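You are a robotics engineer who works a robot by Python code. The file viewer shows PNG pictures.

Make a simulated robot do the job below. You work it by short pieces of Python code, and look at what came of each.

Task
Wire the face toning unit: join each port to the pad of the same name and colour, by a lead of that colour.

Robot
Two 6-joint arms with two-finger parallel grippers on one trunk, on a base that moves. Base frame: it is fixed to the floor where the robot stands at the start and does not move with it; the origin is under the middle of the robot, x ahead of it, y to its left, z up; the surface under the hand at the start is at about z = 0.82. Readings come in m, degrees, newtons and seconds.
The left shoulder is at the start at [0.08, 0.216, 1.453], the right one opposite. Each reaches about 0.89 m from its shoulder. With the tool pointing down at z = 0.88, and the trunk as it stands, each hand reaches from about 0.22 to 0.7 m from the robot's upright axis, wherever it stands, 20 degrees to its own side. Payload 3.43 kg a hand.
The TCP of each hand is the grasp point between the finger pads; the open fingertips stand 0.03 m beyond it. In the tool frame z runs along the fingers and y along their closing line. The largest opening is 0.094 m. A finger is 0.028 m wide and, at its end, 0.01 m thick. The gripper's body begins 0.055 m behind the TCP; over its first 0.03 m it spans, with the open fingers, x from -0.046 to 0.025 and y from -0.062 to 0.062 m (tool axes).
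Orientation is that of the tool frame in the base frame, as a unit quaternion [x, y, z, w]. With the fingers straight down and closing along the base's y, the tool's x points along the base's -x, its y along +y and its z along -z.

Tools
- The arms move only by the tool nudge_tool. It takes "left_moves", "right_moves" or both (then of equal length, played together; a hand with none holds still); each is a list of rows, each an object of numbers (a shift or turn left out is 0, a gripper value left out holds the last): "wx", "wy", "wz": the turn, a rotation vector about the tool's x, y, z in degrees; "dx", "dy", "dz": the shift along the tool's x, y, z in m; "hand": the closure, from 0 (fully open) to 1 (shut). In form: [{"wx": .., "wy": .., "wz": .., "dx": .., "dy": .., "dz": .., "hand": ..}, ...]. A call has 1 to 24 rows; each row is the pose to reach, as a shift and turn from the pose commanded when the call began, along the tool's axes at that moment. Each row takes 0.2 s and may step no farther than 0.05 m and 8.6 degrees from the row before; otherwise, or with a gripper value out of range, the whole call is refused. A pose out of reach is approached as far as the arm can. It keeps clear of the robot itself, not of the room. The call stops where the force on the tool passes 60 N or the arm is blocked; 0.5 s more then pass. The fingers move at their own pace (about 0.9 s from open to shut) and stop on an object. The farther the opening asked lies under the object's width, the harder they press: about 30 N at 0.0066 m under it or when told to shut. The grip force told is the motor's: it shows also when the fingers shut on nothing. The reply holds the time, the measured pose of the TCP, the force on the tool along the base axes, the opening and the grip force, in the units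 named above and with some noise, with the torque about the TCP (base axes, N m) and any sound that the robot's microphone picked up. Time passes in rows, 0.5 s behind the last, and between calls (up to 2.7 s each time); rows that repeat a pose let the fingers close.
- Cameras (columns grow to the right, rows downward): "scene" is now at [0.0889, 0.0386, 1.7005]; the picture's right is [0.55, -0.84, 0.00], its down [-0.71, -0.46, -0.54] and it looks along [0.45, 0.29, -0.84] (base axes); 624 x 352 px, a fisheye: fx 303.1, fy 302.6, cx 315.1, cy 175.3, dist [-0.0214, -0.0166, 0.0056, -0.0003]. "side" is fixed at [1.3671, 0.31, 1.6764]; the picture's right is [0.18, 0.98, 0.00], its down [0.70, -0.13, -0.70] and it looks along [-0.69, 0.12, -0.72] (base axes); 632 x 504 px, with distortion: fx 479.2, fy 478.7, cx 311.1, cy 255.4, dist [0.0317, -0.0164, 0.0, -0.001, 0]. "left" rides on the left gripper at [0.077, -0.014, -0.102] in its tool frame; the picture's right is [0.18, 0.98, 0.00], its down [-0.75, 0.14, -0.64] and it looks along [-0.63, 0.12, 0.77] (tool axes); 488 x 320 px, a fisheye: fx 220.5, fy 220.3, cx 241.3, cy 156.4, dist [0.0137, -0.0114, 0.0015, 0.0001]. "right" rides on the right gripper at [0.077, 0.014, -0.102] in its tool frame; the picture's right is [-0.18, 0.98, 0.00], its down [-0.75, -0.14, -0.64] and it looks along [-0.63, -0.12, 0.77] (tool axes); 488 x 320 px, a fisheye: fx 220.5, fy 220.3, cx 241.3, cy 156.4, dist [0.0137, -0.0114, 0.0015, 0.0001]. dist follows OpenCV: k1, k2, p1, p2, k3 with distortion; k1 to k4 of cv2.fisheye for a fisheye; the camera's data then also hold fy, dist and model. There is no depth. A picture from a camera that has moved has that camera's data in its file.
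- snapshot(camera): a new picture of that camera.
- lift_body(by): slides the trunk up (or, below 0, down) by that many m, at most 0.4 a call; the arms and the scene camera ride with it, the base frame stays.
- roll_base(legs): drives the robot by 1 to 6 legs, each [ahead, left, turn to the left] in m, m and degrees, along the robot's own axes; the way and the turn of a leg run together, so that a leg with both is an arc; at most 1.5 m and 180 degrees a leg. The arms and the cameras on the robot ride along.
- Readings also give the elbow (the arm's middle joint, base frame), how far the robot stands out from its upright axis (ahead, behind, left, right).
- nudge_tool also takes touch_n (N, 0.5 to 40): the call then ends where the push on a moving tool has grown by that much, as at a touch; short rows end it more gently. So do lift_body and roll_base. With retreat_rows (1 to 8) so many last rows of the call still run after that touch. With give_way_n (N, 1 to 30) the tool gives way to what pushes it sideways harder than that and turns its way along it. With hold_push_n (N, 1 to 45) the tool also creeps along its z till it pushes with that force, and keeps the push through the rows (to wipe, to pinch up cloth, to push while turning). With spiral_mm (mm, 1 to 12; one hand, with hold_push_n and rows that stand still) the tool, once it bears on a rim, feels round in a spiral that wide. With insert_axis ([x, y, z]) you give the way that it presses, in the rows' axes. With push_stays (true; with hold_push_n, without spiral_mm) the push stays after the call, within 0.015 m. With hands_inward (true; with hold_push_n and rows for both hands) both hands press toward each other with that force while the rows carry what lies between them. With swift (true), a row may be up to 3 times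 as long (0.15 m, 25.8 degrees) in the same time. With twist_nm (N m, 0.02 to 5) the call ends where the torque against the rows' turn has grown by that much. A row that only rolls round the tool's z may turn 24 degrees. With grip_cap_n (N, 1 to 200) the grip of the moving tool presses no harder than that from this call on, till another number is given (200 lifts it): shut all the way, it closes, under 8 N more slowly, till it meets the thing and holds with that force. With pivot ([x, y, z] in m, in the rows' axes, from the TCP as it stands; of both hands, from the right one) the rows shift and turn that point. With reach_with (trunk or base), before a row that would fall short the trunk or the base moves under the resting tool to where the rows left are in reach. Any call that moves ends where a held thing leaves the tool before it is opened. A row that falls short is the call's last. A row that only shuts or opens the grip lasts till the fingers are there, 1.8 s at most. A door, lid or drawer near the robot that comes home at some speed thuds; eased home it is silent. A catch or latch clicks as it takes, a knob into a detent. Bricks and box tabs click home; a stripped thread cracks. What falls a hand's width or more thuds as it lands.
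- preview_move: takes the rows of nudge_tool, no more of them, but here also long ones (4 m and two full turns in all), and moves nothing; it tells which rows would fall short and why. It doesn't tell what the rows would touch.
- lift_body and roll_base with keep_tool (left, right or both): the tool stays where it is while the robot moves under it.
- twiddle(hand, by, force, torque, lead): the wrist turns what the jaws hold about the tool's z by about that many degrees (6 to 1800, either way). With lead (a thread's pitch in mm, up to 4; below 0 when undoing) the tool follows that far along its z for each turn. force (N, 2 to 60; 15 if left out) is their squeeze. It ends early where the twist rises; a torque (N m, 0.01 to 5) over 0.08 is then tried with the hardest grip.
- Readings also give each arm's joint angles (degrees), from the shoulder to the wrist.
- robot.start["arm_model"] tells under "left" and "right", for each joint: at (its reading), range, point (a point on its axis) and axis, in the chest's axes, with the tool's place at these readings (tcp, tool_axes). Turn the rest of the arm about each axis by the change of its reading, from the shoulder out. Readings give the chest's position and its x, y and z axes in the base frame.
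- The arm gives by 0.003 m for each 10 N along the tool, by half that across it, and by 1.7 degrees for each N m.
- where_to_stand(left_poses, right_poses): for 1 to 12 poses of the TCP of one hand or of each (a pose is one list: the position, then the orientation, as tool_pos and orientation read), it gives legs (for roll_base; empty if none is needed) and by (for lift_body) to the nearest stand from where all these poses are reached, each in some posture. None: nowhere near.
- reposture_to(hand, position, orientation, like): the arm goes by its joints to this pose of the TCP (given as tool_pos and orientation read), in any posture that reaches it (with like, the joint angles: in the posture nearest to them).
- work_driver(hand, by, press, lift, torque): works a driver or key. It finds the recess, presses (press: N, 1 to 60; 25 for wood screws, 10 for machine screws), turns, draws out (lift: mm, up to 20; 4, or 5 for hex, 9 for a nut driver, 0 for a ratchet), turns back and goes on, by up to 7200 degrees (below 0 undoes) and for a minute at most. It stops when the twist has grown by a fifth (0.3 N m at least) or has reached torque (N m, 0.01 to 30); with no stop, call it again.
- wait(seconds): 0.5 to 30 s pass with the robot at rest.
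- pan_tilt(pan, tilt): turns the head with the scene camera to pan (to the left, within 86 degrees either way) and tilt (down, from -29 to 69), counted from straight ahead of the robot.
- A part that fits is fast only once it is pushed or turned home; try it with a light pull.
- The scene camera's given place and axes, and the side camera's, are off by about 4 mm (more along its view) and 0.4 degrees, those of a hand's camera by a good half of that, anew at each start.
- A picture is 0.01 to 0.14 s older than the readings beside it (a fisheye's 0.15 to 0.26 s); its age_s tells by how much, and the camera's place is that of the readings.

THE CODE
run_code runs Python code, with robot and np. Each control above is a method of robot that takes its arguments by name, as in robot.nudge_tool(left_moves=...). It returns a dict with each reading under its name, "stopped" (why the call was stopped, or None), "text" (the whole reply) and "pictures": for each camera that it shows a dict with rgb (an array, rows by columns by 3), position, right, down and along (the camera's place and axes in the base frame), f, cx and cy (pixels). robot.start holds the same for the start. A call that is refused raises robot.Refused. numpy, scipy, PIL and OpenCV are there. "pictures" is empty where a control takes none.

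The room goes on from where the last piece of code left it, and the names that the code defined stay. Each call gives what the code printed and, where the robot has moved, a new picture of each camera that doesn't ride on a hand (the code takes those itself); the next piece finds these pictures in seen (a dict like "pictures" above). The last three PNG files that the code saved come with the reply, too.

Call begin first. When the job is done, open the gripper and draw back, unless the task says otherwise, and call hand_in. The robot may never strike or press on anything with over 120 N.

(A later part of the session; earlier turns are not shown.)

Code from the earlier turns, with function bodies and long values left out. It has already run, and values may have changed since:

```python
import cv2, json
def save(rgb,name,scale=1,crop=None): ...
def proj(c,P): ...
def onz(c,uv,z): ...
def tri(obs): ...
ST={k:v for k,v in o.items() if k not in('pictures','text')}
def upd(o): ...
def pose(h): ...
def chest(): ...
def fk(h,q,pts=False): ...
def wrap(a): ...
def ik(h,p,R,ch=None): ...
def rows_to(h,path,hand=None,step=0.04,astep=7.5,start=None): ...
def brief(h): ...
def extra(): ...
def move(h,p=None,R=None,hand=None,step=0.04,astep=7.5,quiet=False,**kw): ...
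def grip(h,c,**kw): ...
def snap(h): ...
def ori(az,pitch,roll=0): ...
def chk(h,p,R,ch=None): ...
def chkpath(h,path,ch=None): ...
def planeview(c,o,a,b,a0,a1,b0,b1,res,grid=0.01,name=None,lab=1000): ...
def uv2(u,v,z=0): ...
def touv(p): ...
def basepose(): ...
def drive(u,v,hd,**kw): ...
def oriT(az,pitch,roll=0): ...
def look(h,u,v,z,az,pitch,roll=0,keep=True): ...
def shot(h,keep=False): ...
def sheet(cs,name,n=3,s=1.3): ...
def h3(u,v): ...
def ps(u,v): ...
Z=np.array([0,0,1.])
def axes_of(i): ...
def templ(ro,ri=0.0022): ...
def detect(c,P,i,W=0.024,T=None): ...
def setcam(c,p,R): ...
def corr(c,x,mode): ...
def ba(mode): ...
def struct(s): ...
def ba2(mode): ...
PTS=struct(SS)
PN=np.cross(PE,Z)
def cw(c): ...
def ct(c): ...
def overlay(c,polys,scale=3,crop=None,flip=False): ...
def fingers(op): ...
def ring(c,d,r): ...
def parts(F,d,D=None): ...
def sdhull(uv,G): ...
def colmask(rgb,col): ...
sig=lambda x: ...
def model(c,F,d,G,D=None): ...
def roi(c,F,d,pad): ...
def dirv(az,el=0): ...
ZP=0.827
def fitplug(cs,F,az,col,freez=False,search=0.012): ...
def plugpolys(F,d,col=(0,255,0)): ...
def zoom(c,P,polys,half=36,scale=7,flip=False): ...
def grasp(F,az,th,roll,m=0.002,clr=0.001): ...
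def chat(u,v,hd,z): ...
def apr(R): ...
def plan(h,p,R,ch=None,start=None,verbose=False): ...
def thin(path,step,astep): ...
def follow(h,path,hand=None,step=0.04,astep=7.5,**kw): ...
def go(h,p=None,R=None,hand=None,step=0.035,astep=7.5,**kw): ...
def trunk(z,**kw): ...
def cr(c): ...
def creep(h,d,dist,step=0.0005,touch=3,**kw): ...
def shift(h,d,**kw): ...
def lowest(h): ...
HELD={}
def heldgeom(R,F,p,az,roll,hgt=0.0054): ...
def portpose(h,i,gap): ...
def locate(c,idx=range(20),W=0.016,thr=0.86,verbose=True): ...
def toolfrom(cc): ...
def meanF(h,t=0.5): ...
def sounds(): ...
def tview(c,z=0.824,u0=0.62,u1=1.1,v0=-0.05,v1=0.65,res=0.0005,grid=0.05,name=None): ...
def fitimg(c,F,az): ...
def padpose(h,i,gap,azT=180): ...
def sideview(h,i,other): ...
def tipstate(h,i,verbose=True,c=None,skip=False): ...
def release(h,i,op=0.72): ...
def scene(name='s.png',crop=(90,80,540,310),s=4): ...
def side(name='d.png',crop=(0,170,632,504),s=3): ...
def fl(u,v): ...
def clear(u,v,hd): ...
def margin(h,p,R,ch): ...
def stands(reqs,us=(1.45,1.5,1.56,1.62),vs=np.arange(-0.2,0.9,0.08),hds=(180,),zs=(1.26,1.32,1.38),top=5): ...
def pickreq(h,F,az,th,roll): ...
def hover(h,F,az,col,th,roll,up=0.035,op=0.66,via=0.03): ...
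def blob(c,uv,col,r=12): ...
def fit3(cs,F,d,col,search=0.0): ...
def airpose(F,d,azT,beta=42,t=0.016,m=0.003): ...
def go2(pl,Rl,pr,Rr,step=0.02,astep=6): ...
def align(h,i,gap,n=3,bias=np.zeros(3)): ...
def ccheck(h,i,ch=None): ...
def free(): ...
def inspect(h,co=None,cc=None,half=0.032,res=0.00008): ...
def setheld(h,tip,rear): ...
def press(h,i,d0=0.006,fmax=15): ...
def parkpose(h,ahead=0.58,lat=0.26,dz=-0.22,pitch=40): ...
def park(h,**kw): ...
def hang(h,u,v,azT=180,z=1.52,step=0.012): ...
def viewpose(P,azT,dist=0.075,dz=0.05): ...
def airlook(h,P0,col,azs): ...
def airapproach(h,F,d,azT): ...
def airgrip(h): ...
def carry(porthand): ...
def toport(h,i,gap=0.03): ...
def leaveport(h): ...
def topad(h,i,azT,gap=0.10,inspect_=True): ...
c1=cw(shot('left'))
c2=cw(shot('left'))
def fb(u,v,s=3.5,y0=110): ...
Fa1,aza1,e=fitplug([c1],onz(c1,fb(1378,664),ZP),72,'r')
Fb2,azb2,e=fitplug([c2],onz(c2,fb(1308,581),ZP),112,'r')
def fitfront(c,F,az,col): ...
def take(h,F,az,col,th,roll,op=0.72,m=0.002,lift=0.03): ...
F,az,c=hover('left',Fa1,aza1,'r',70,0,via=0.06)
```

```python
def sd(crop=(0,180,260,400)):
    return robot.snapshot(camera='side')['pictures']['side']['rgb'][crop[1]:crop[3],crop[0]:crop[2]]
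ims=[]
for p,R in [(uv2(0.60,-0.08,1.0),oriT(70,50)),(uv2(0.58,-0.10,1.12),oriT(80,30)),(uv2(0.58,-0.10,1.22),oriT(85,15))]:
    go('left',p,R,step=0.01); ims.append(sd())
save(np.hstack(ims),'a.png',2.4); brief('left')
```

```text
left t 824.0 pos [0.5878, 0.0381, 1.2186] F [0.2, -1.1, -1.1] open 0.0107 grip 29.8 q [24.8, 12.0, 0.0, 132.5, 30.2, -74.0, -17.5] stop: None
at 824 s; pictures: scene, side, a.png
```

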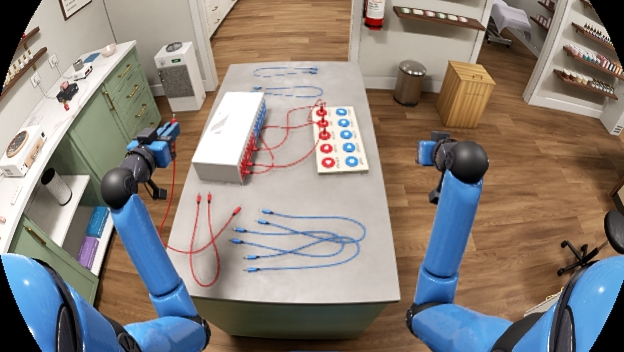

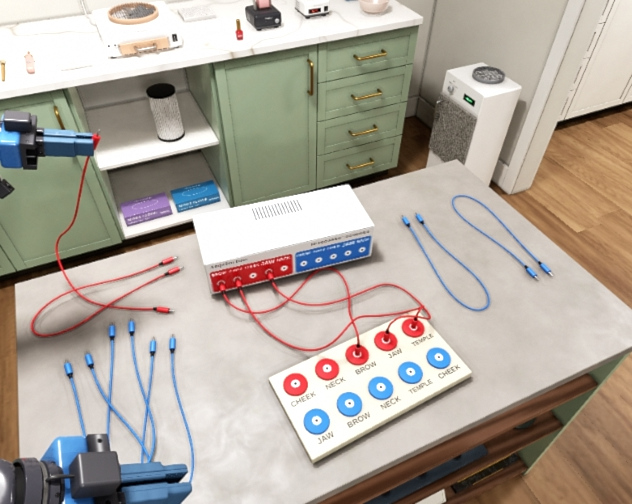

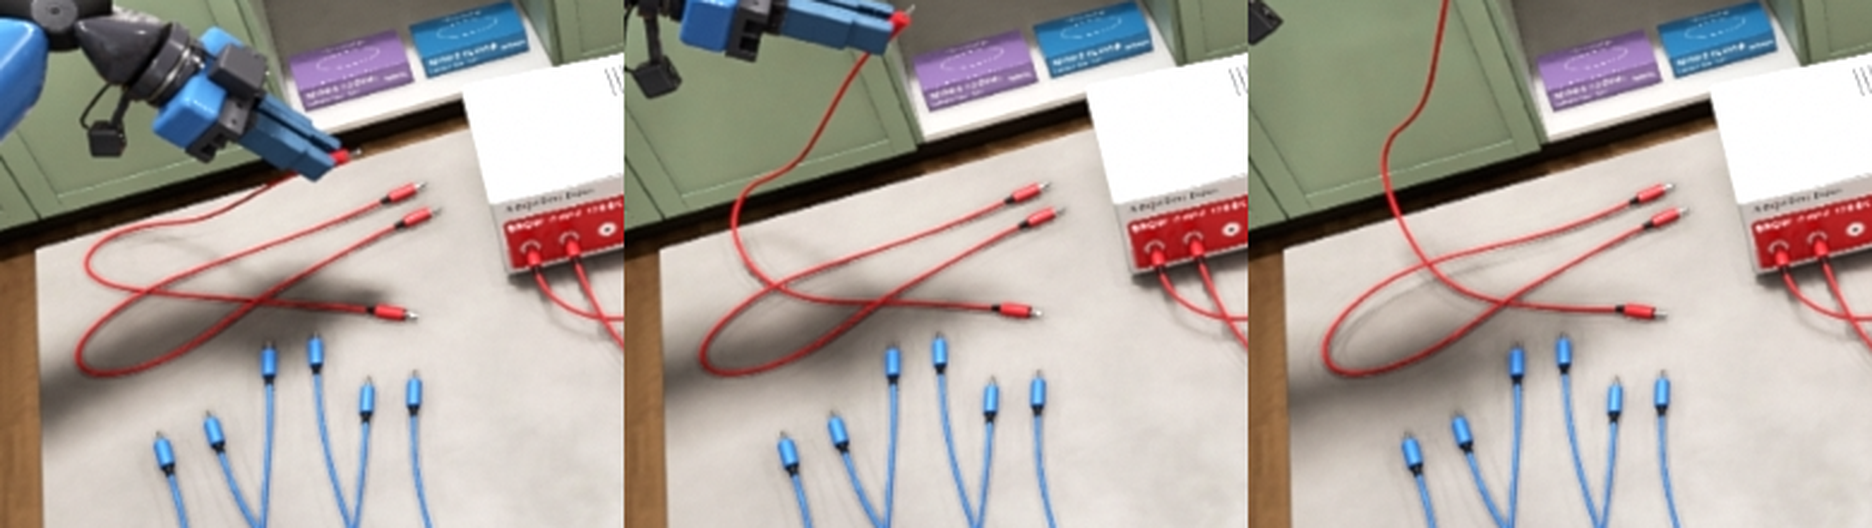

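```python
ims=[]
for p,R in [(uv2(0.52,-0.12,1.30),oriT(90,0)),(uv2(0.50,-0.13,1.38),oriT(90,-12)),(uv2(0.50,-0.13,1.45),oriT(90,-20))]:
    go('left',p,R,step=0.008); ims.append(sd())
save(np.hstack(ims),'a.png',2.4); brief('left')
```

```text
left t 836.6 pos [0.5157, -0.0078, 1.4493] F [0.5, -0.8, -0.4] open 0.0107 grip 30.2 q [36.3, 29.6, 0.0, 133.7, 42.1, -56.7, -11.8] stop: None
at 837 s; pictures: scene, side, a.png
```

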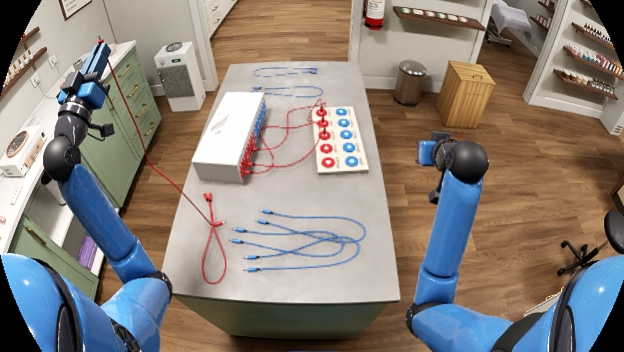

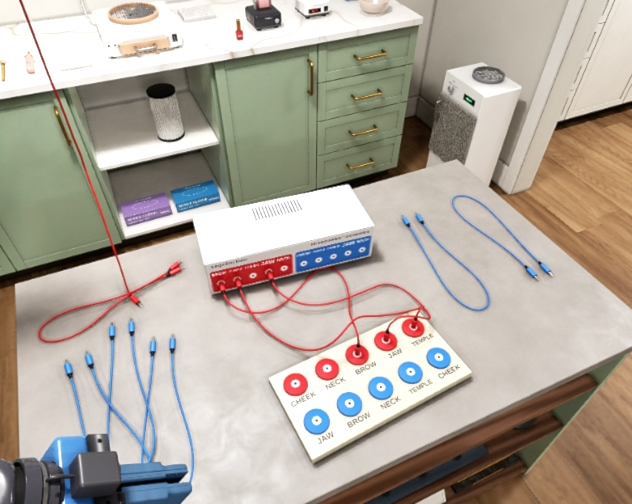

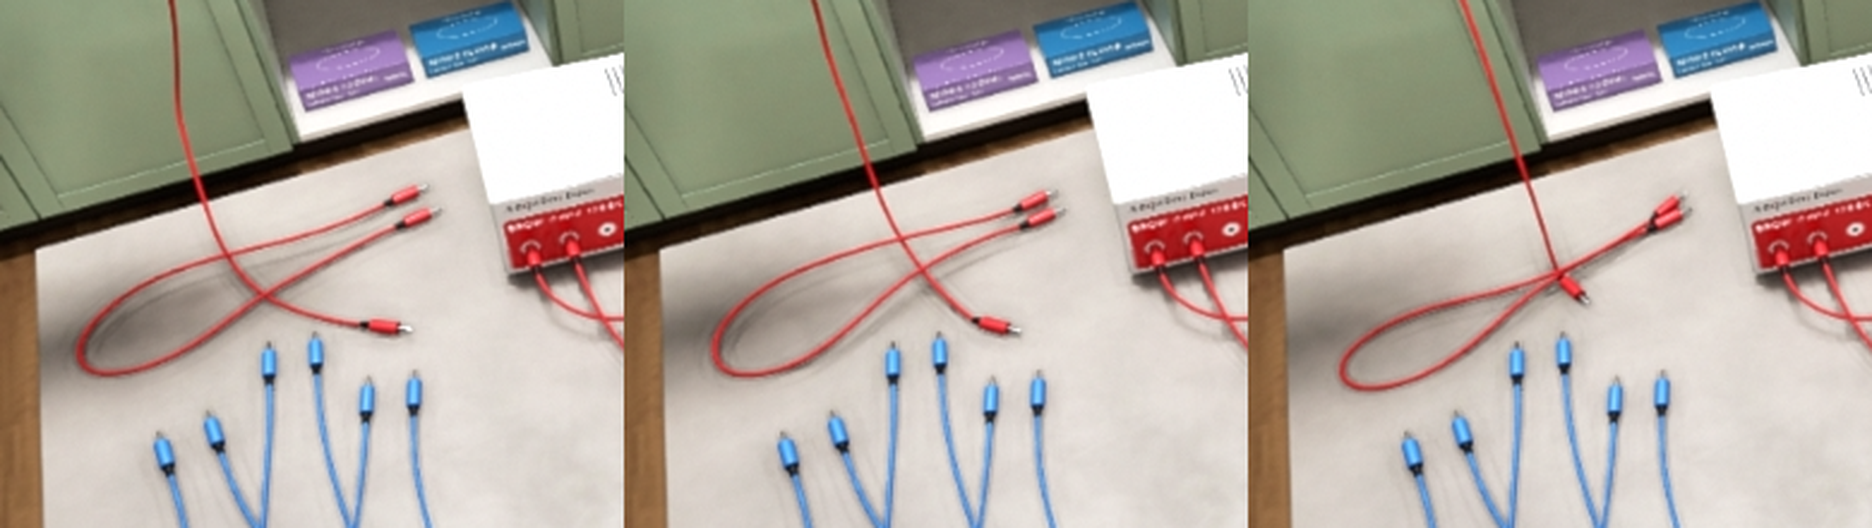

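```python
ims=[]
for p,R in [(uv2(0.52,-0.13,1.49),oriT(90,-20)),(uv2(0.54,-0.13,1.53),oriT(90,-20)),(uv2(0.56,-0.13,1.58),oriT(90,-20))]:
    go('left',p,R,step=0.004); ims.append(sd())
save(np.hstack(ims),'a.png',2.4); brief('left')
```

```text
left t 848.2 pos [0.5732, 0.0058, 1.5793] F [-0.5, 0.0, -0.7] open 0.0107 grip 30.1 q [27.3, 52.5, 0.0, 134.8, 26.7, -76.4, 3.2] stop: None
at 848 s; pictures: scene, side, a.png
```

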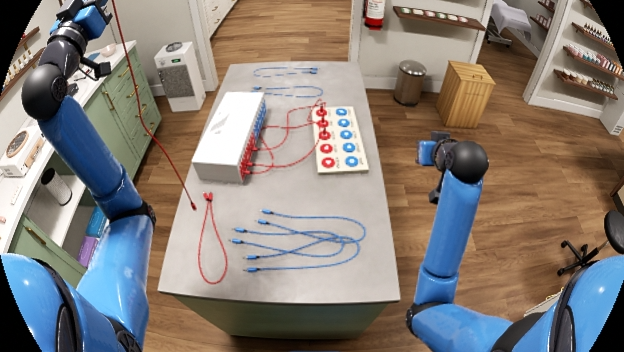

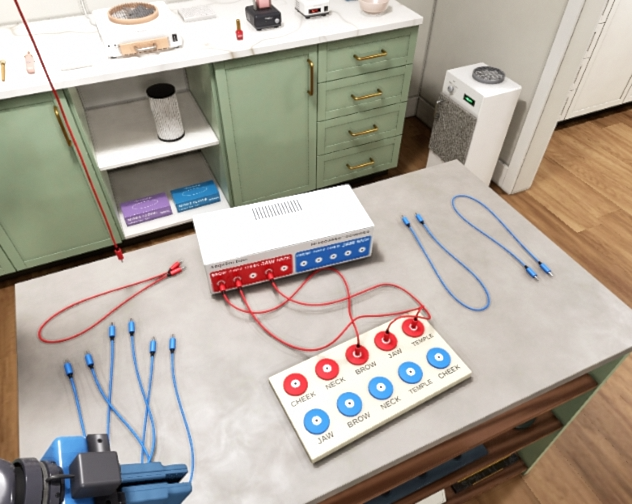

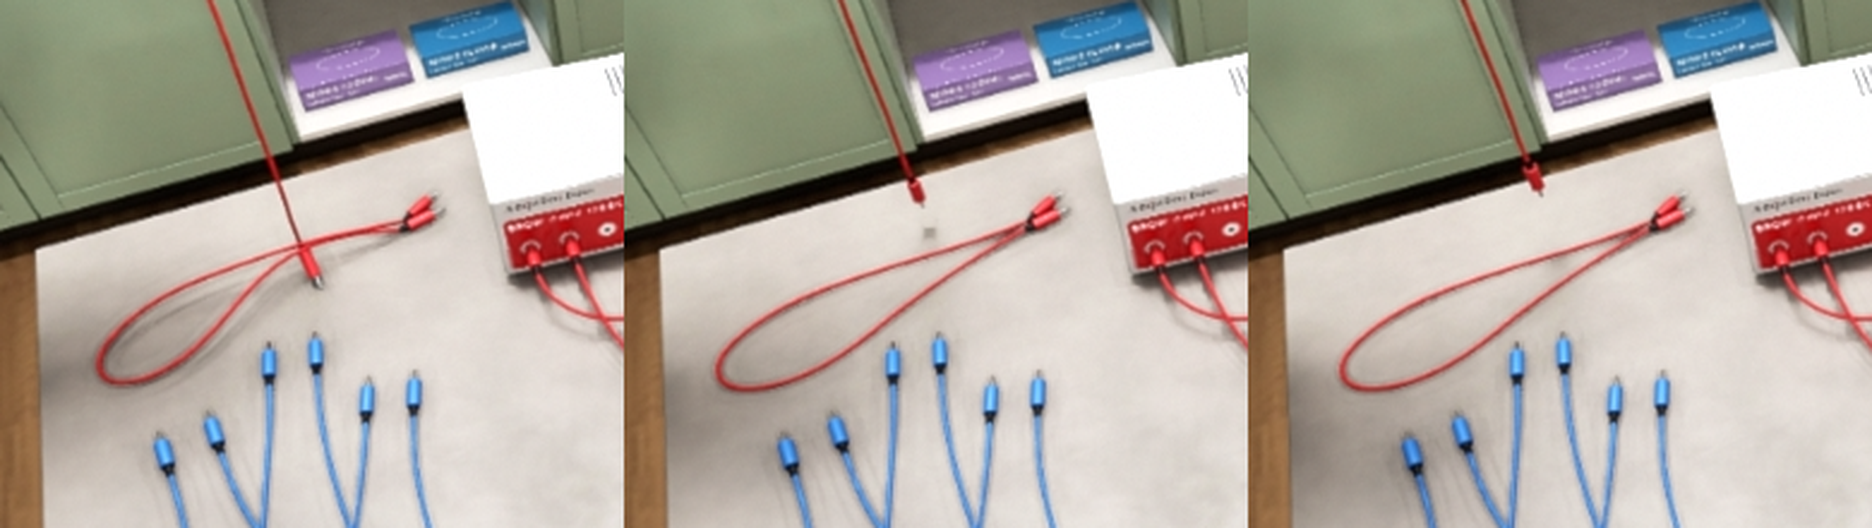

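```python
trunk(1.45)
go('right',uv2(1.12,-0.15,1.05),oriT(110,48),hand=0.0)
p,R=hang('left',0.85,0.035,90,1.60); go('left',p,R,step=0.008); upd(robot.wait(seconds=3))
p,R=hang('left',0.85,0.035,90,1.518); go('left',p,R,step=0.005); upd(robot.wait(seconds=2))
P0=uv2(0.85,0.035,0.865); print([chk('right',*viewpose(P0,a)) for a in(80,110,145)])
p,R=viewpose(P0,110,0.09); go('right',p,R)
c=shot('right'); save(c['rgb'][::-1,::-1],'a.png',2.5)
```

```text
[(np.float64(46.8), array([-37.,  31.,   0.,  49., -37., -55.,  63.])), (np.float64(64.2), array([-26.,  20.,   0.,  66.,  -6., -45.,   9.])), (np.float64(50.8), array([-12.,  29.,   0.,  53.,  34., -53., -57.]))]
at 883 s; pictures: scene, side, a.png
```

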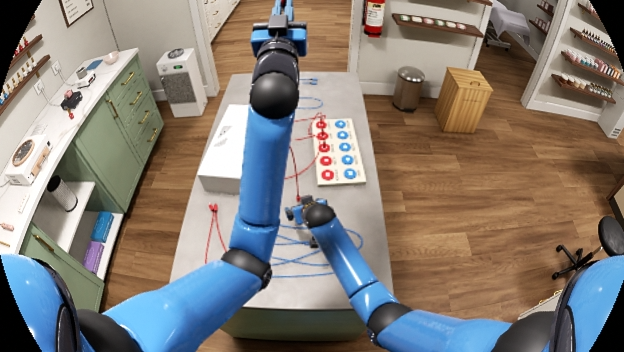

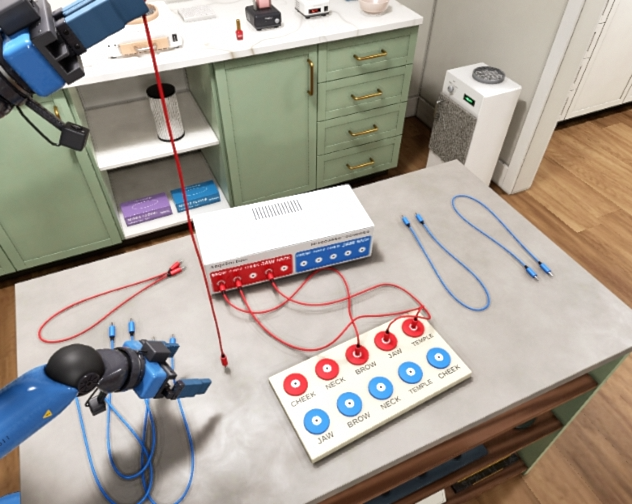

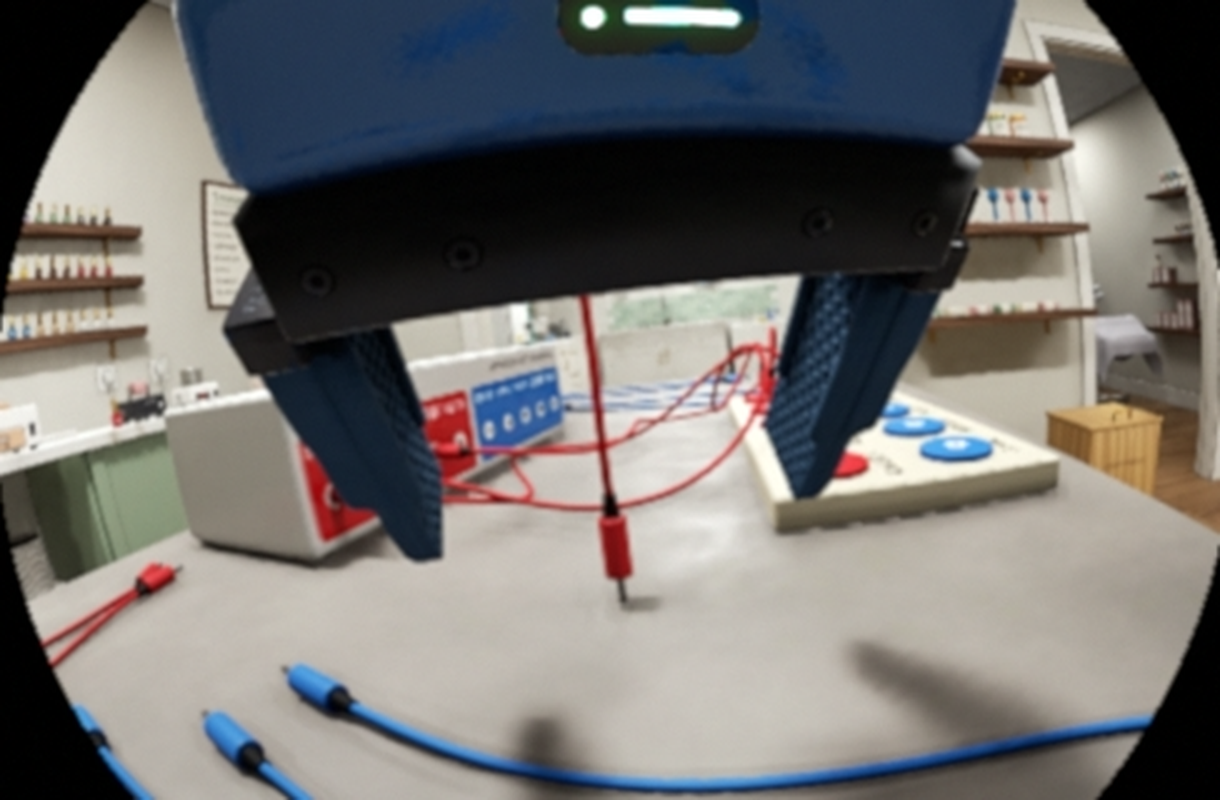

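```python
def airlook(h,P0,col,azs):
    cs=[]
    for a in azs:
        go(h,*viewpose(P0+Z*0.01,a),hand=0.0,step=0.02); c=cw(shot(h)); c['position']=(c['position']+cr(c)['position'])/2; cs.append(c)
    P,e=tri([(c,blob(c,proj(c,P0),col,9)) for c in cs]); P[2]=P0[2]; print(touv(P),e)
    F,d,e=fit3(cs,P-Z*0.0135,-Z,col); print('F',touv(F),'d',touv(d),'err %.2f'%e)
    return F,d,np.hstack([zoom(c,F-d*0.012,plugpolys(F,d),40,8,True) for c in cs])
def airapproach(h,F,d,azT):
    p,R,f,dt,fw=airpose(F,d,azT,43,0.018,0.0035)
    go(h,p-fw*0.04+Z*0.015,R,hand=0.45,step=0.02); go(h,p,R,step=0.01); c=shot(h); HELD[h]=(f,dt)
    return zoom(ct(c),f-dt*0.012,plugpolys(f,dt),40,8,True)
def tipP(c,u,v,s=2.5): return onz(cw(c),(487-(u/s-.3),319-(v/s-.3)),0.821)+Z*0.026
P0=tipP(c,624,601); print(touv(P0))
F,d,im=airlook('right',P0,'r',(75,145))
save(np.hstack([im,airapproach('right',F,d,110)]),'a.png')
```

```text
[0.8546 0.0394 0.847 ]
[0.8546 0.0342 0.847 ] [array([0.3, 0.8]), array([ 0.1, -0.9])]
F [0.8549 0.0338 0.8371] d [ 0.011  -0.0376 -0.9992] err 0.17
at 892 s; pictures: scene, side, a.png
```

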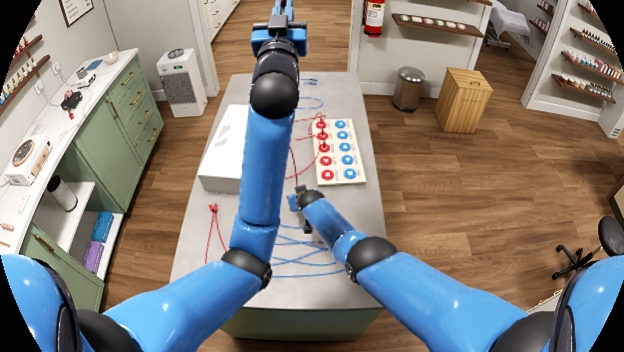

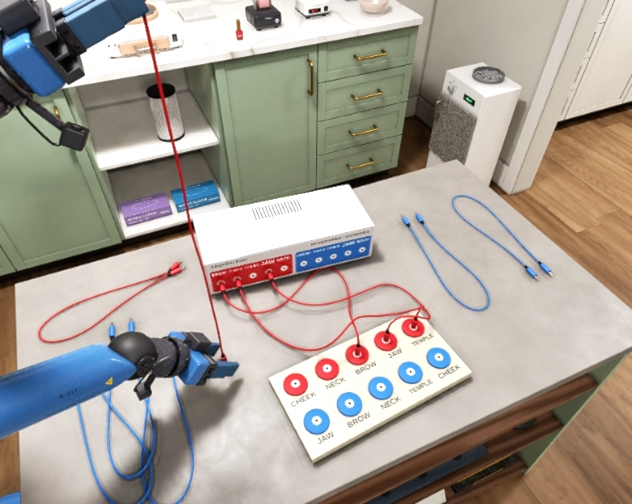

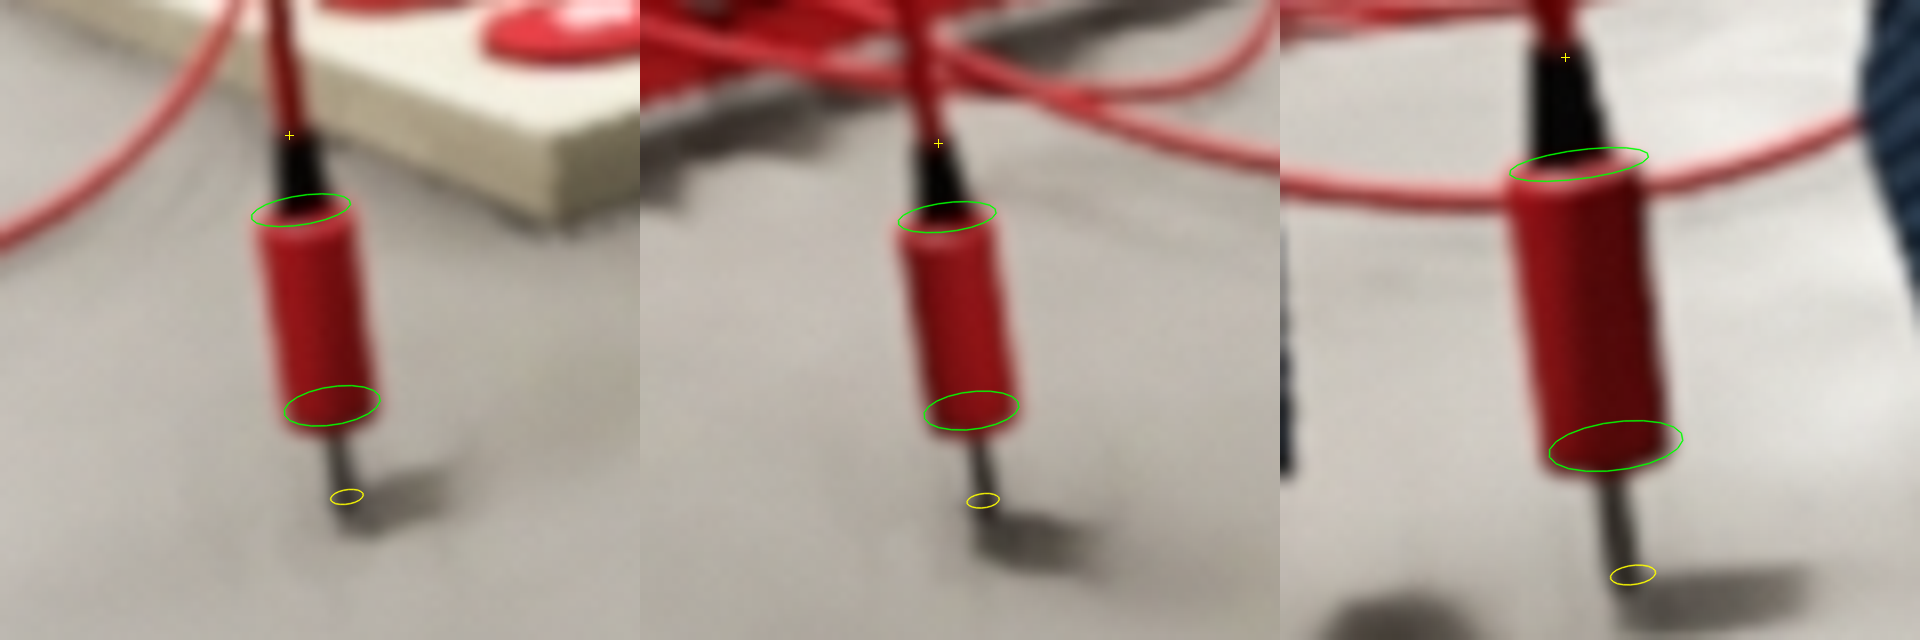

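```python
save(airgrip('right'),'b.png')
carry('left')
def corner_back(v):
    drive(1.58,-0.68,90)
    if ST['stopped']: raise RuntimeError('blocked')
    drive(1.58,-0.68,180)
    if ST['stopped']: raise RuntimeError('blocked')
    drive(1.58,v,180)
    if ST['stopped']: raise RuntimeError('blocked')
    drive(1.44,v,180)
corner_back(0.33); trunk(1.24)
save(toport('left',4),'a.png',0.9)
```

```text
>> left_mean force: [0.06, 0.07, -0.3] | right_mean force: [0.05, 0.05, 0.09] | right joints allow a turn about the tool's z of: [160.0, -190.0] | stops so far: 1
right t 893.8 pos [0.8323, 0.2193, 0.8721] F [-1.5, 0.1, 0.3] open 0.0104 grip 30.3 q [-24.9, 40.2, 0.0, 24.5, -8.9, -24.4, 12.1] stop: None
  >> stops so far: 1
base [ 1.58  -0.678 89.986] odo [1.6928, -0.2871, 103.5] chest [1.695, -0.2875, 1.4492] stop None
  >> stops so far: 1
base [   1.581   -0.683 -179.672] odo [1.6971, -0.2919, -166.2] chest [1.6969, -0.2921, 1.4514] stop None
  >> stops so far: 1
base [   1.577    0.332 -179.596] odo [1.4538, 0.6947, -165.9] chest [1.4547, 0.693, 1.4496] stop None
  >> stops so far: 1
base [   1.442    0.33  -179.908] odo [1.3201, 0.6586, -166.6] chest [1.3237, 0.6602, 1.4502] stop None
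at depth (np.float64(27.1), array([-11.,  46.,   0.,  62.,  -2., -88.,   5.])) hover (np.float64(16.8), array([-11.,  34.,   0.,  84.,  -2., -98.,   5.]))
sockets [2, 5, 6, 7, 8, 9] shift mm [ 0.3 -0.8  0. ] rms px 0.10
gap 32.0 lateral [-0.  0. -1.] tilt 0.1
at 929 s; pictures: scene, side, b.png, a.png
```

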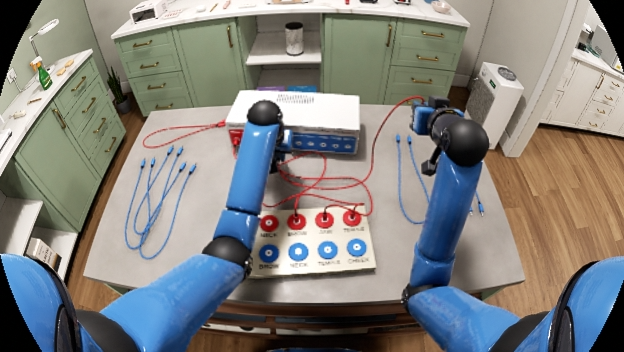

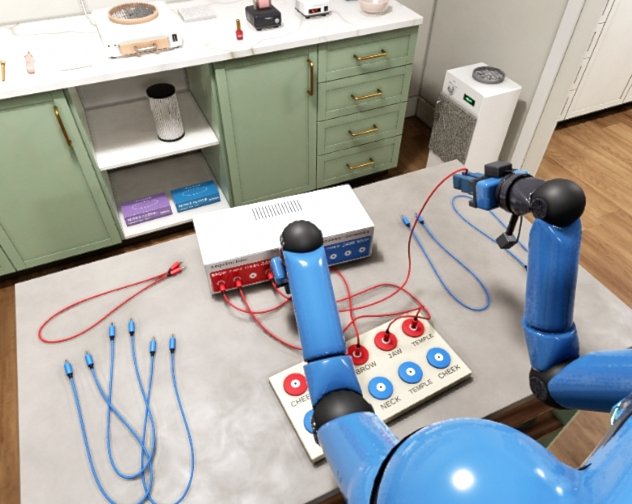

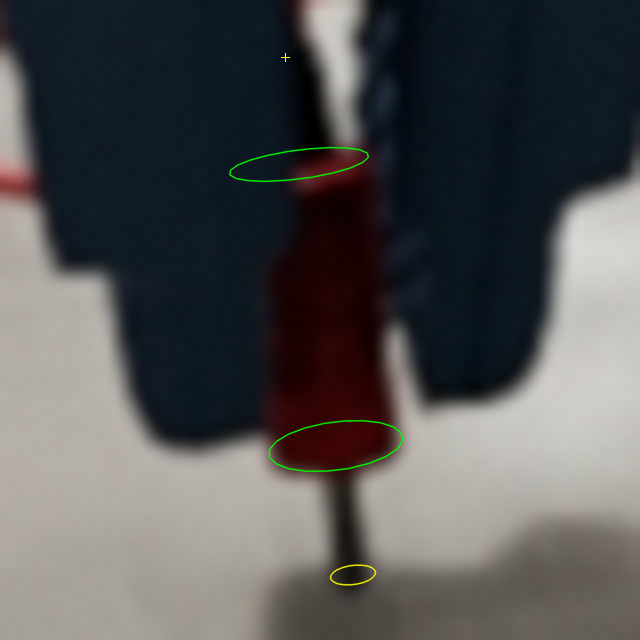

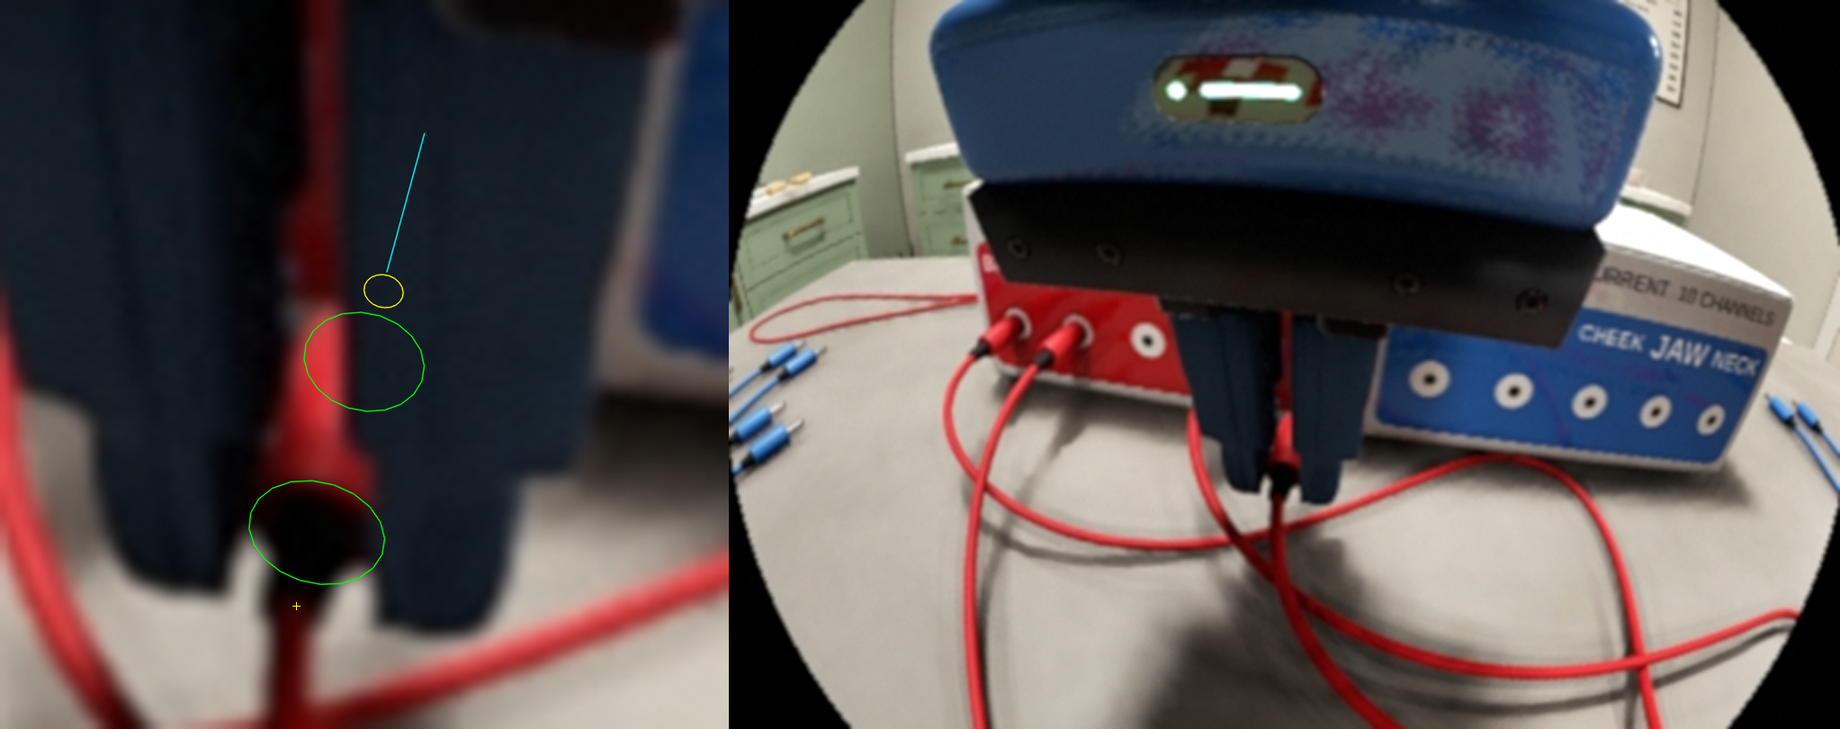

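```python
align('left',4,0.006,3,-Z*0.0006)
ok=press('left',4)
if ok:
    save(release('left',4),'a.png')
    leaveport('left'); park('left',ahead=0.64,lat=0.26,dz=-0.14,pitch=35)
    cS=scene(crop=(90,80,540,310))
```

```text
sockets [2, 5, 6, 7, 8, 9] shift mm [ 0.2 -0.8  0. ] rms px 0.10
gap 31.9 lateral [-0.  0. -1.] tilt 0.1
sockets [2, 5, 6, 7, 8, 9] shift mm [0.4 0.  0.1] rms px 0.07
gap 6.1 lateral [-0.1  0.6 -0.6] tilt 0.1
sockets [2, 5, 6, 7, 8, 9] shift mm [ 0.3 -0.3 -0.5] rms px 0.12
gap 5.7 lateral [ 0.1 -0.4 -0.8] tilt 0.1
  enter gap 1.7 Fn 1.2 side [ 0.  -0.1  1. ] touch []
ON THE RIM
at 937 s; pictures: scene, side
```

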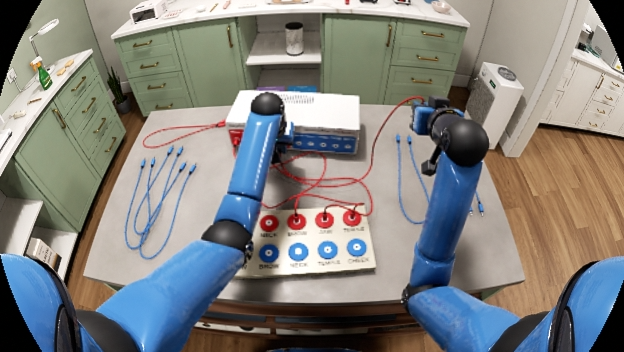

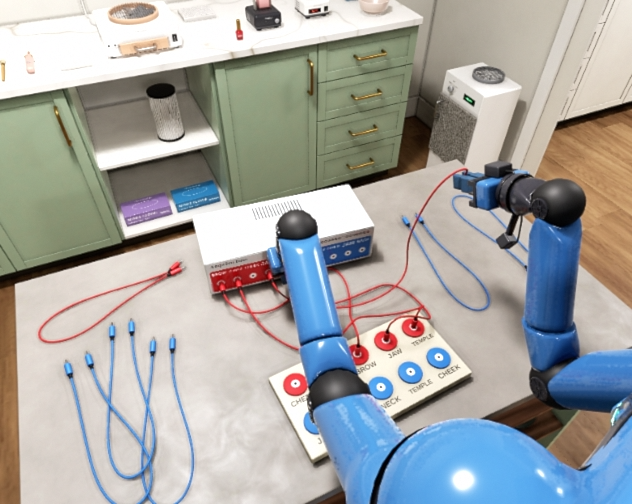

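```python
shift('left',PN*0.012,step=0.004)
t=touv(PTS[4]); pr,Rr=uv2(t[0]+0.055,t[1]+0.135,0.935),oriT(238,50); print(chk('right',pr,Rr))
go('right',pr+uv2(0.03,0.06,0.08),Rr,step=0.02); go('right',pr,Rr,step=0.015)
co=locate(shot('right'),free()); im,cc,_=sideview('left',4,None); p,R=toolfrom(cc); f,d=HELD['left']
save(np.hstack([inspect('left',co,cc),zoom(co,p+R@f,plugpolys(p+R@f,R@d)+[([PTS[4],PTS[4]+PN*0.03],(0,255,255))],31,10,True)[:620].repeat(1,0).astype(np.uint8)[np.linspace(0,619,625).astype(int)]]),'a.png'); save(np.hstack([cc['rgb'][::-1,::-1],co['rgb'][::-1,::-1]]),'b.png',1.8)
```

```text
(np.float64(26.3), array([ -7.,  39.,   0.,  77.,  30., -89., -44.]))
sockets [6, 7, 8, 9] shift mm [ 0.1  1.3 -0.3] rms px 0.12
sockets [2, 5, 6, 7, 8, 9] shift mm [0.  0.  0.4] rms px 0.13
gap 13.4 lateral [-0.   0.1 -0.1] tilt 0.1
left view dist 0.278 off-normal 28
at 943 s; pictures: scene, side, a.png, b.png
```

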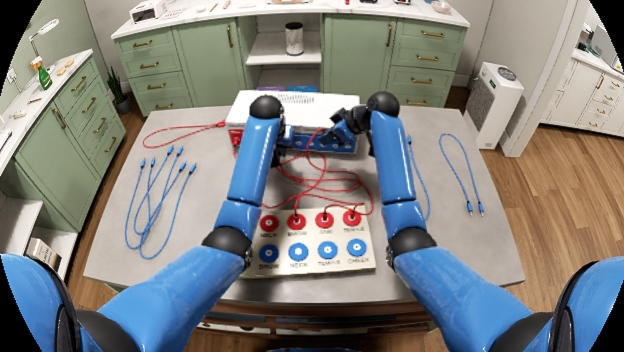

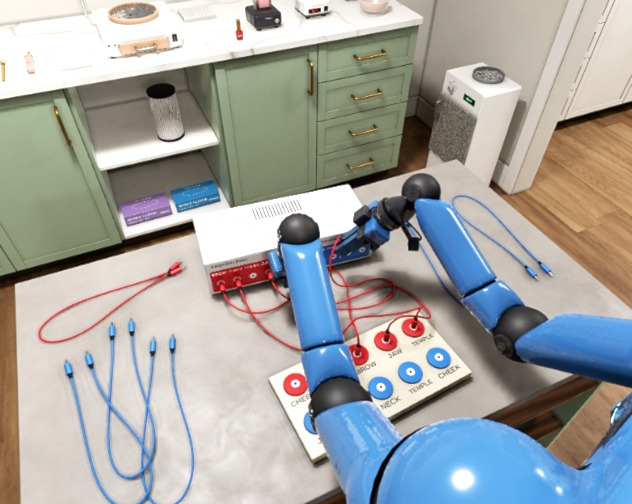

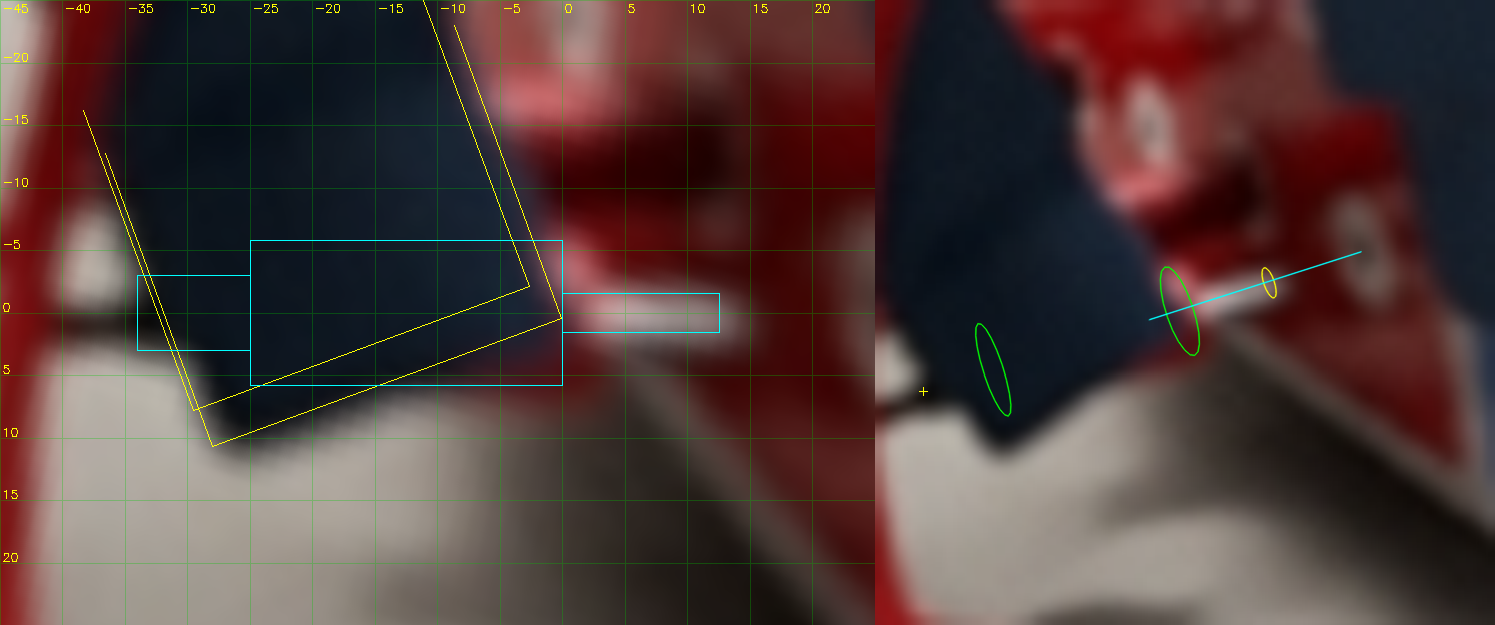

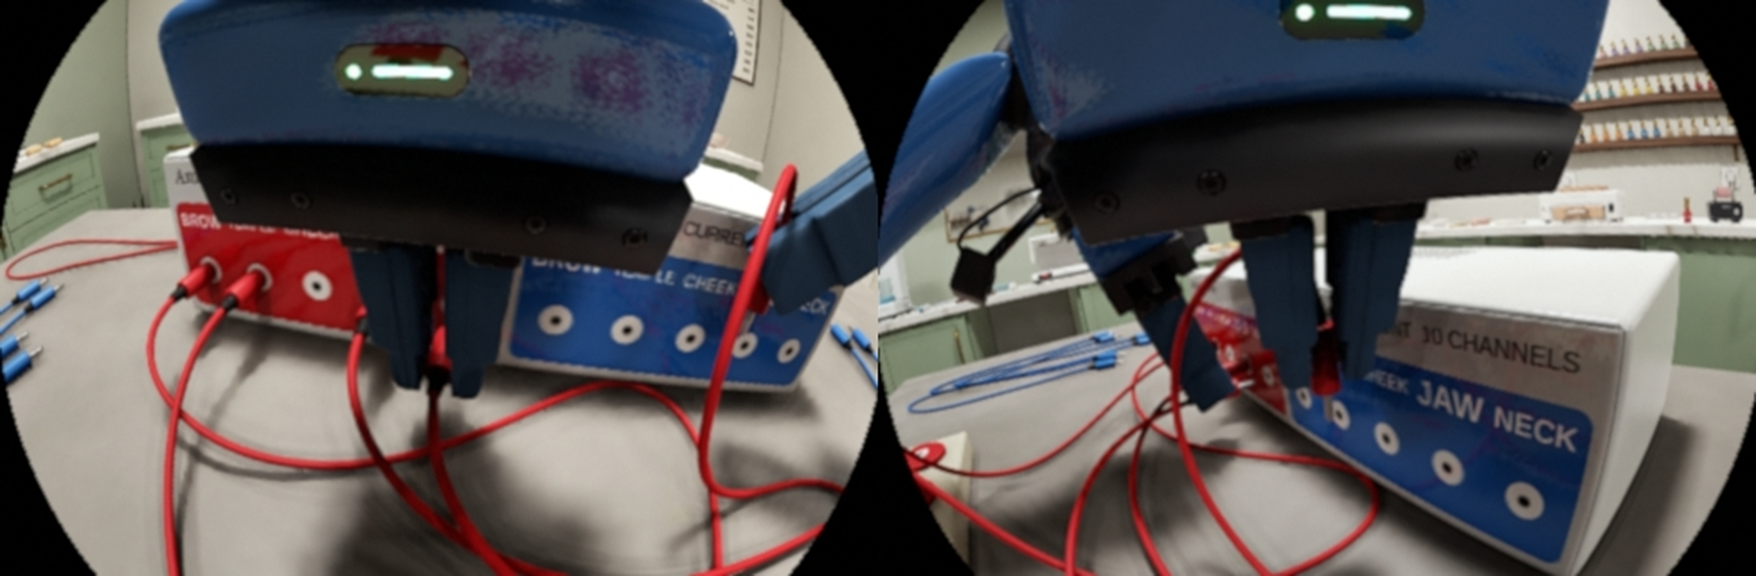

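```python
setheld('left',(13.8,0.6),(-33,0.6))
go('right',pr+uv2(0.05,0.12,0.12),oriT(215,40),step=0.02)
align('left',4,0.006,3)
ok=press('left',4)
if ok:
    save(release('left',4),'a.png')
    leaveport('left'); park('left',ahead=0.64,lat=0.26,dz=-0.14,pitch=35)
    cS=scene(crop=(90,80,540,310))
```

```text
(array([-0.0177,  0.    ,  0.0365]), array([-0.9388,  0.    ,  0.3446])) turn -0.0
sockets [2, 5, 6, 7, 8, 9] shift mm [ 0.  -0.1  0.4] rms px 0.08
gap 12.2 lateral [-0.   0.1 -0.7] tilt 0.1
sockets [2, 5, 6, 7, 8, 9] shift mm [ 0.2 -0.1  0.5] rms px 0.11
gap 6.4 lateral [ 0.1 -0.4  0.1] tilt 0.1
sockets [2, 5, 6, 7, 8, 9] shift mm [ 0.7 -0.1 -0.9] rms px 0.10
gap 5.9 lateral [-0.1  0.7 -0.5] tilt 0.1
  enter gap -3.1 Fn 4.0 side [-0.1  0.6  0.4]  []
  push gap -8.1 Fn 9.7 side [ 0.1 -0.6  1.2]  []
  push gap -12.4 Fn 5.0 side [ 0.1 -0.4 -0.5] touch ['heard: snap']
  ease gap -12.5 Fn 0.9 side [-0.   0.1 -1.9]  []
  ease gap -12.5 Fn -1.9 side [ 0.  -0.2 -0.9]  []
HOLDS
released 4 []
at 974 s; pictures: scene, side, a.png, s.png
```

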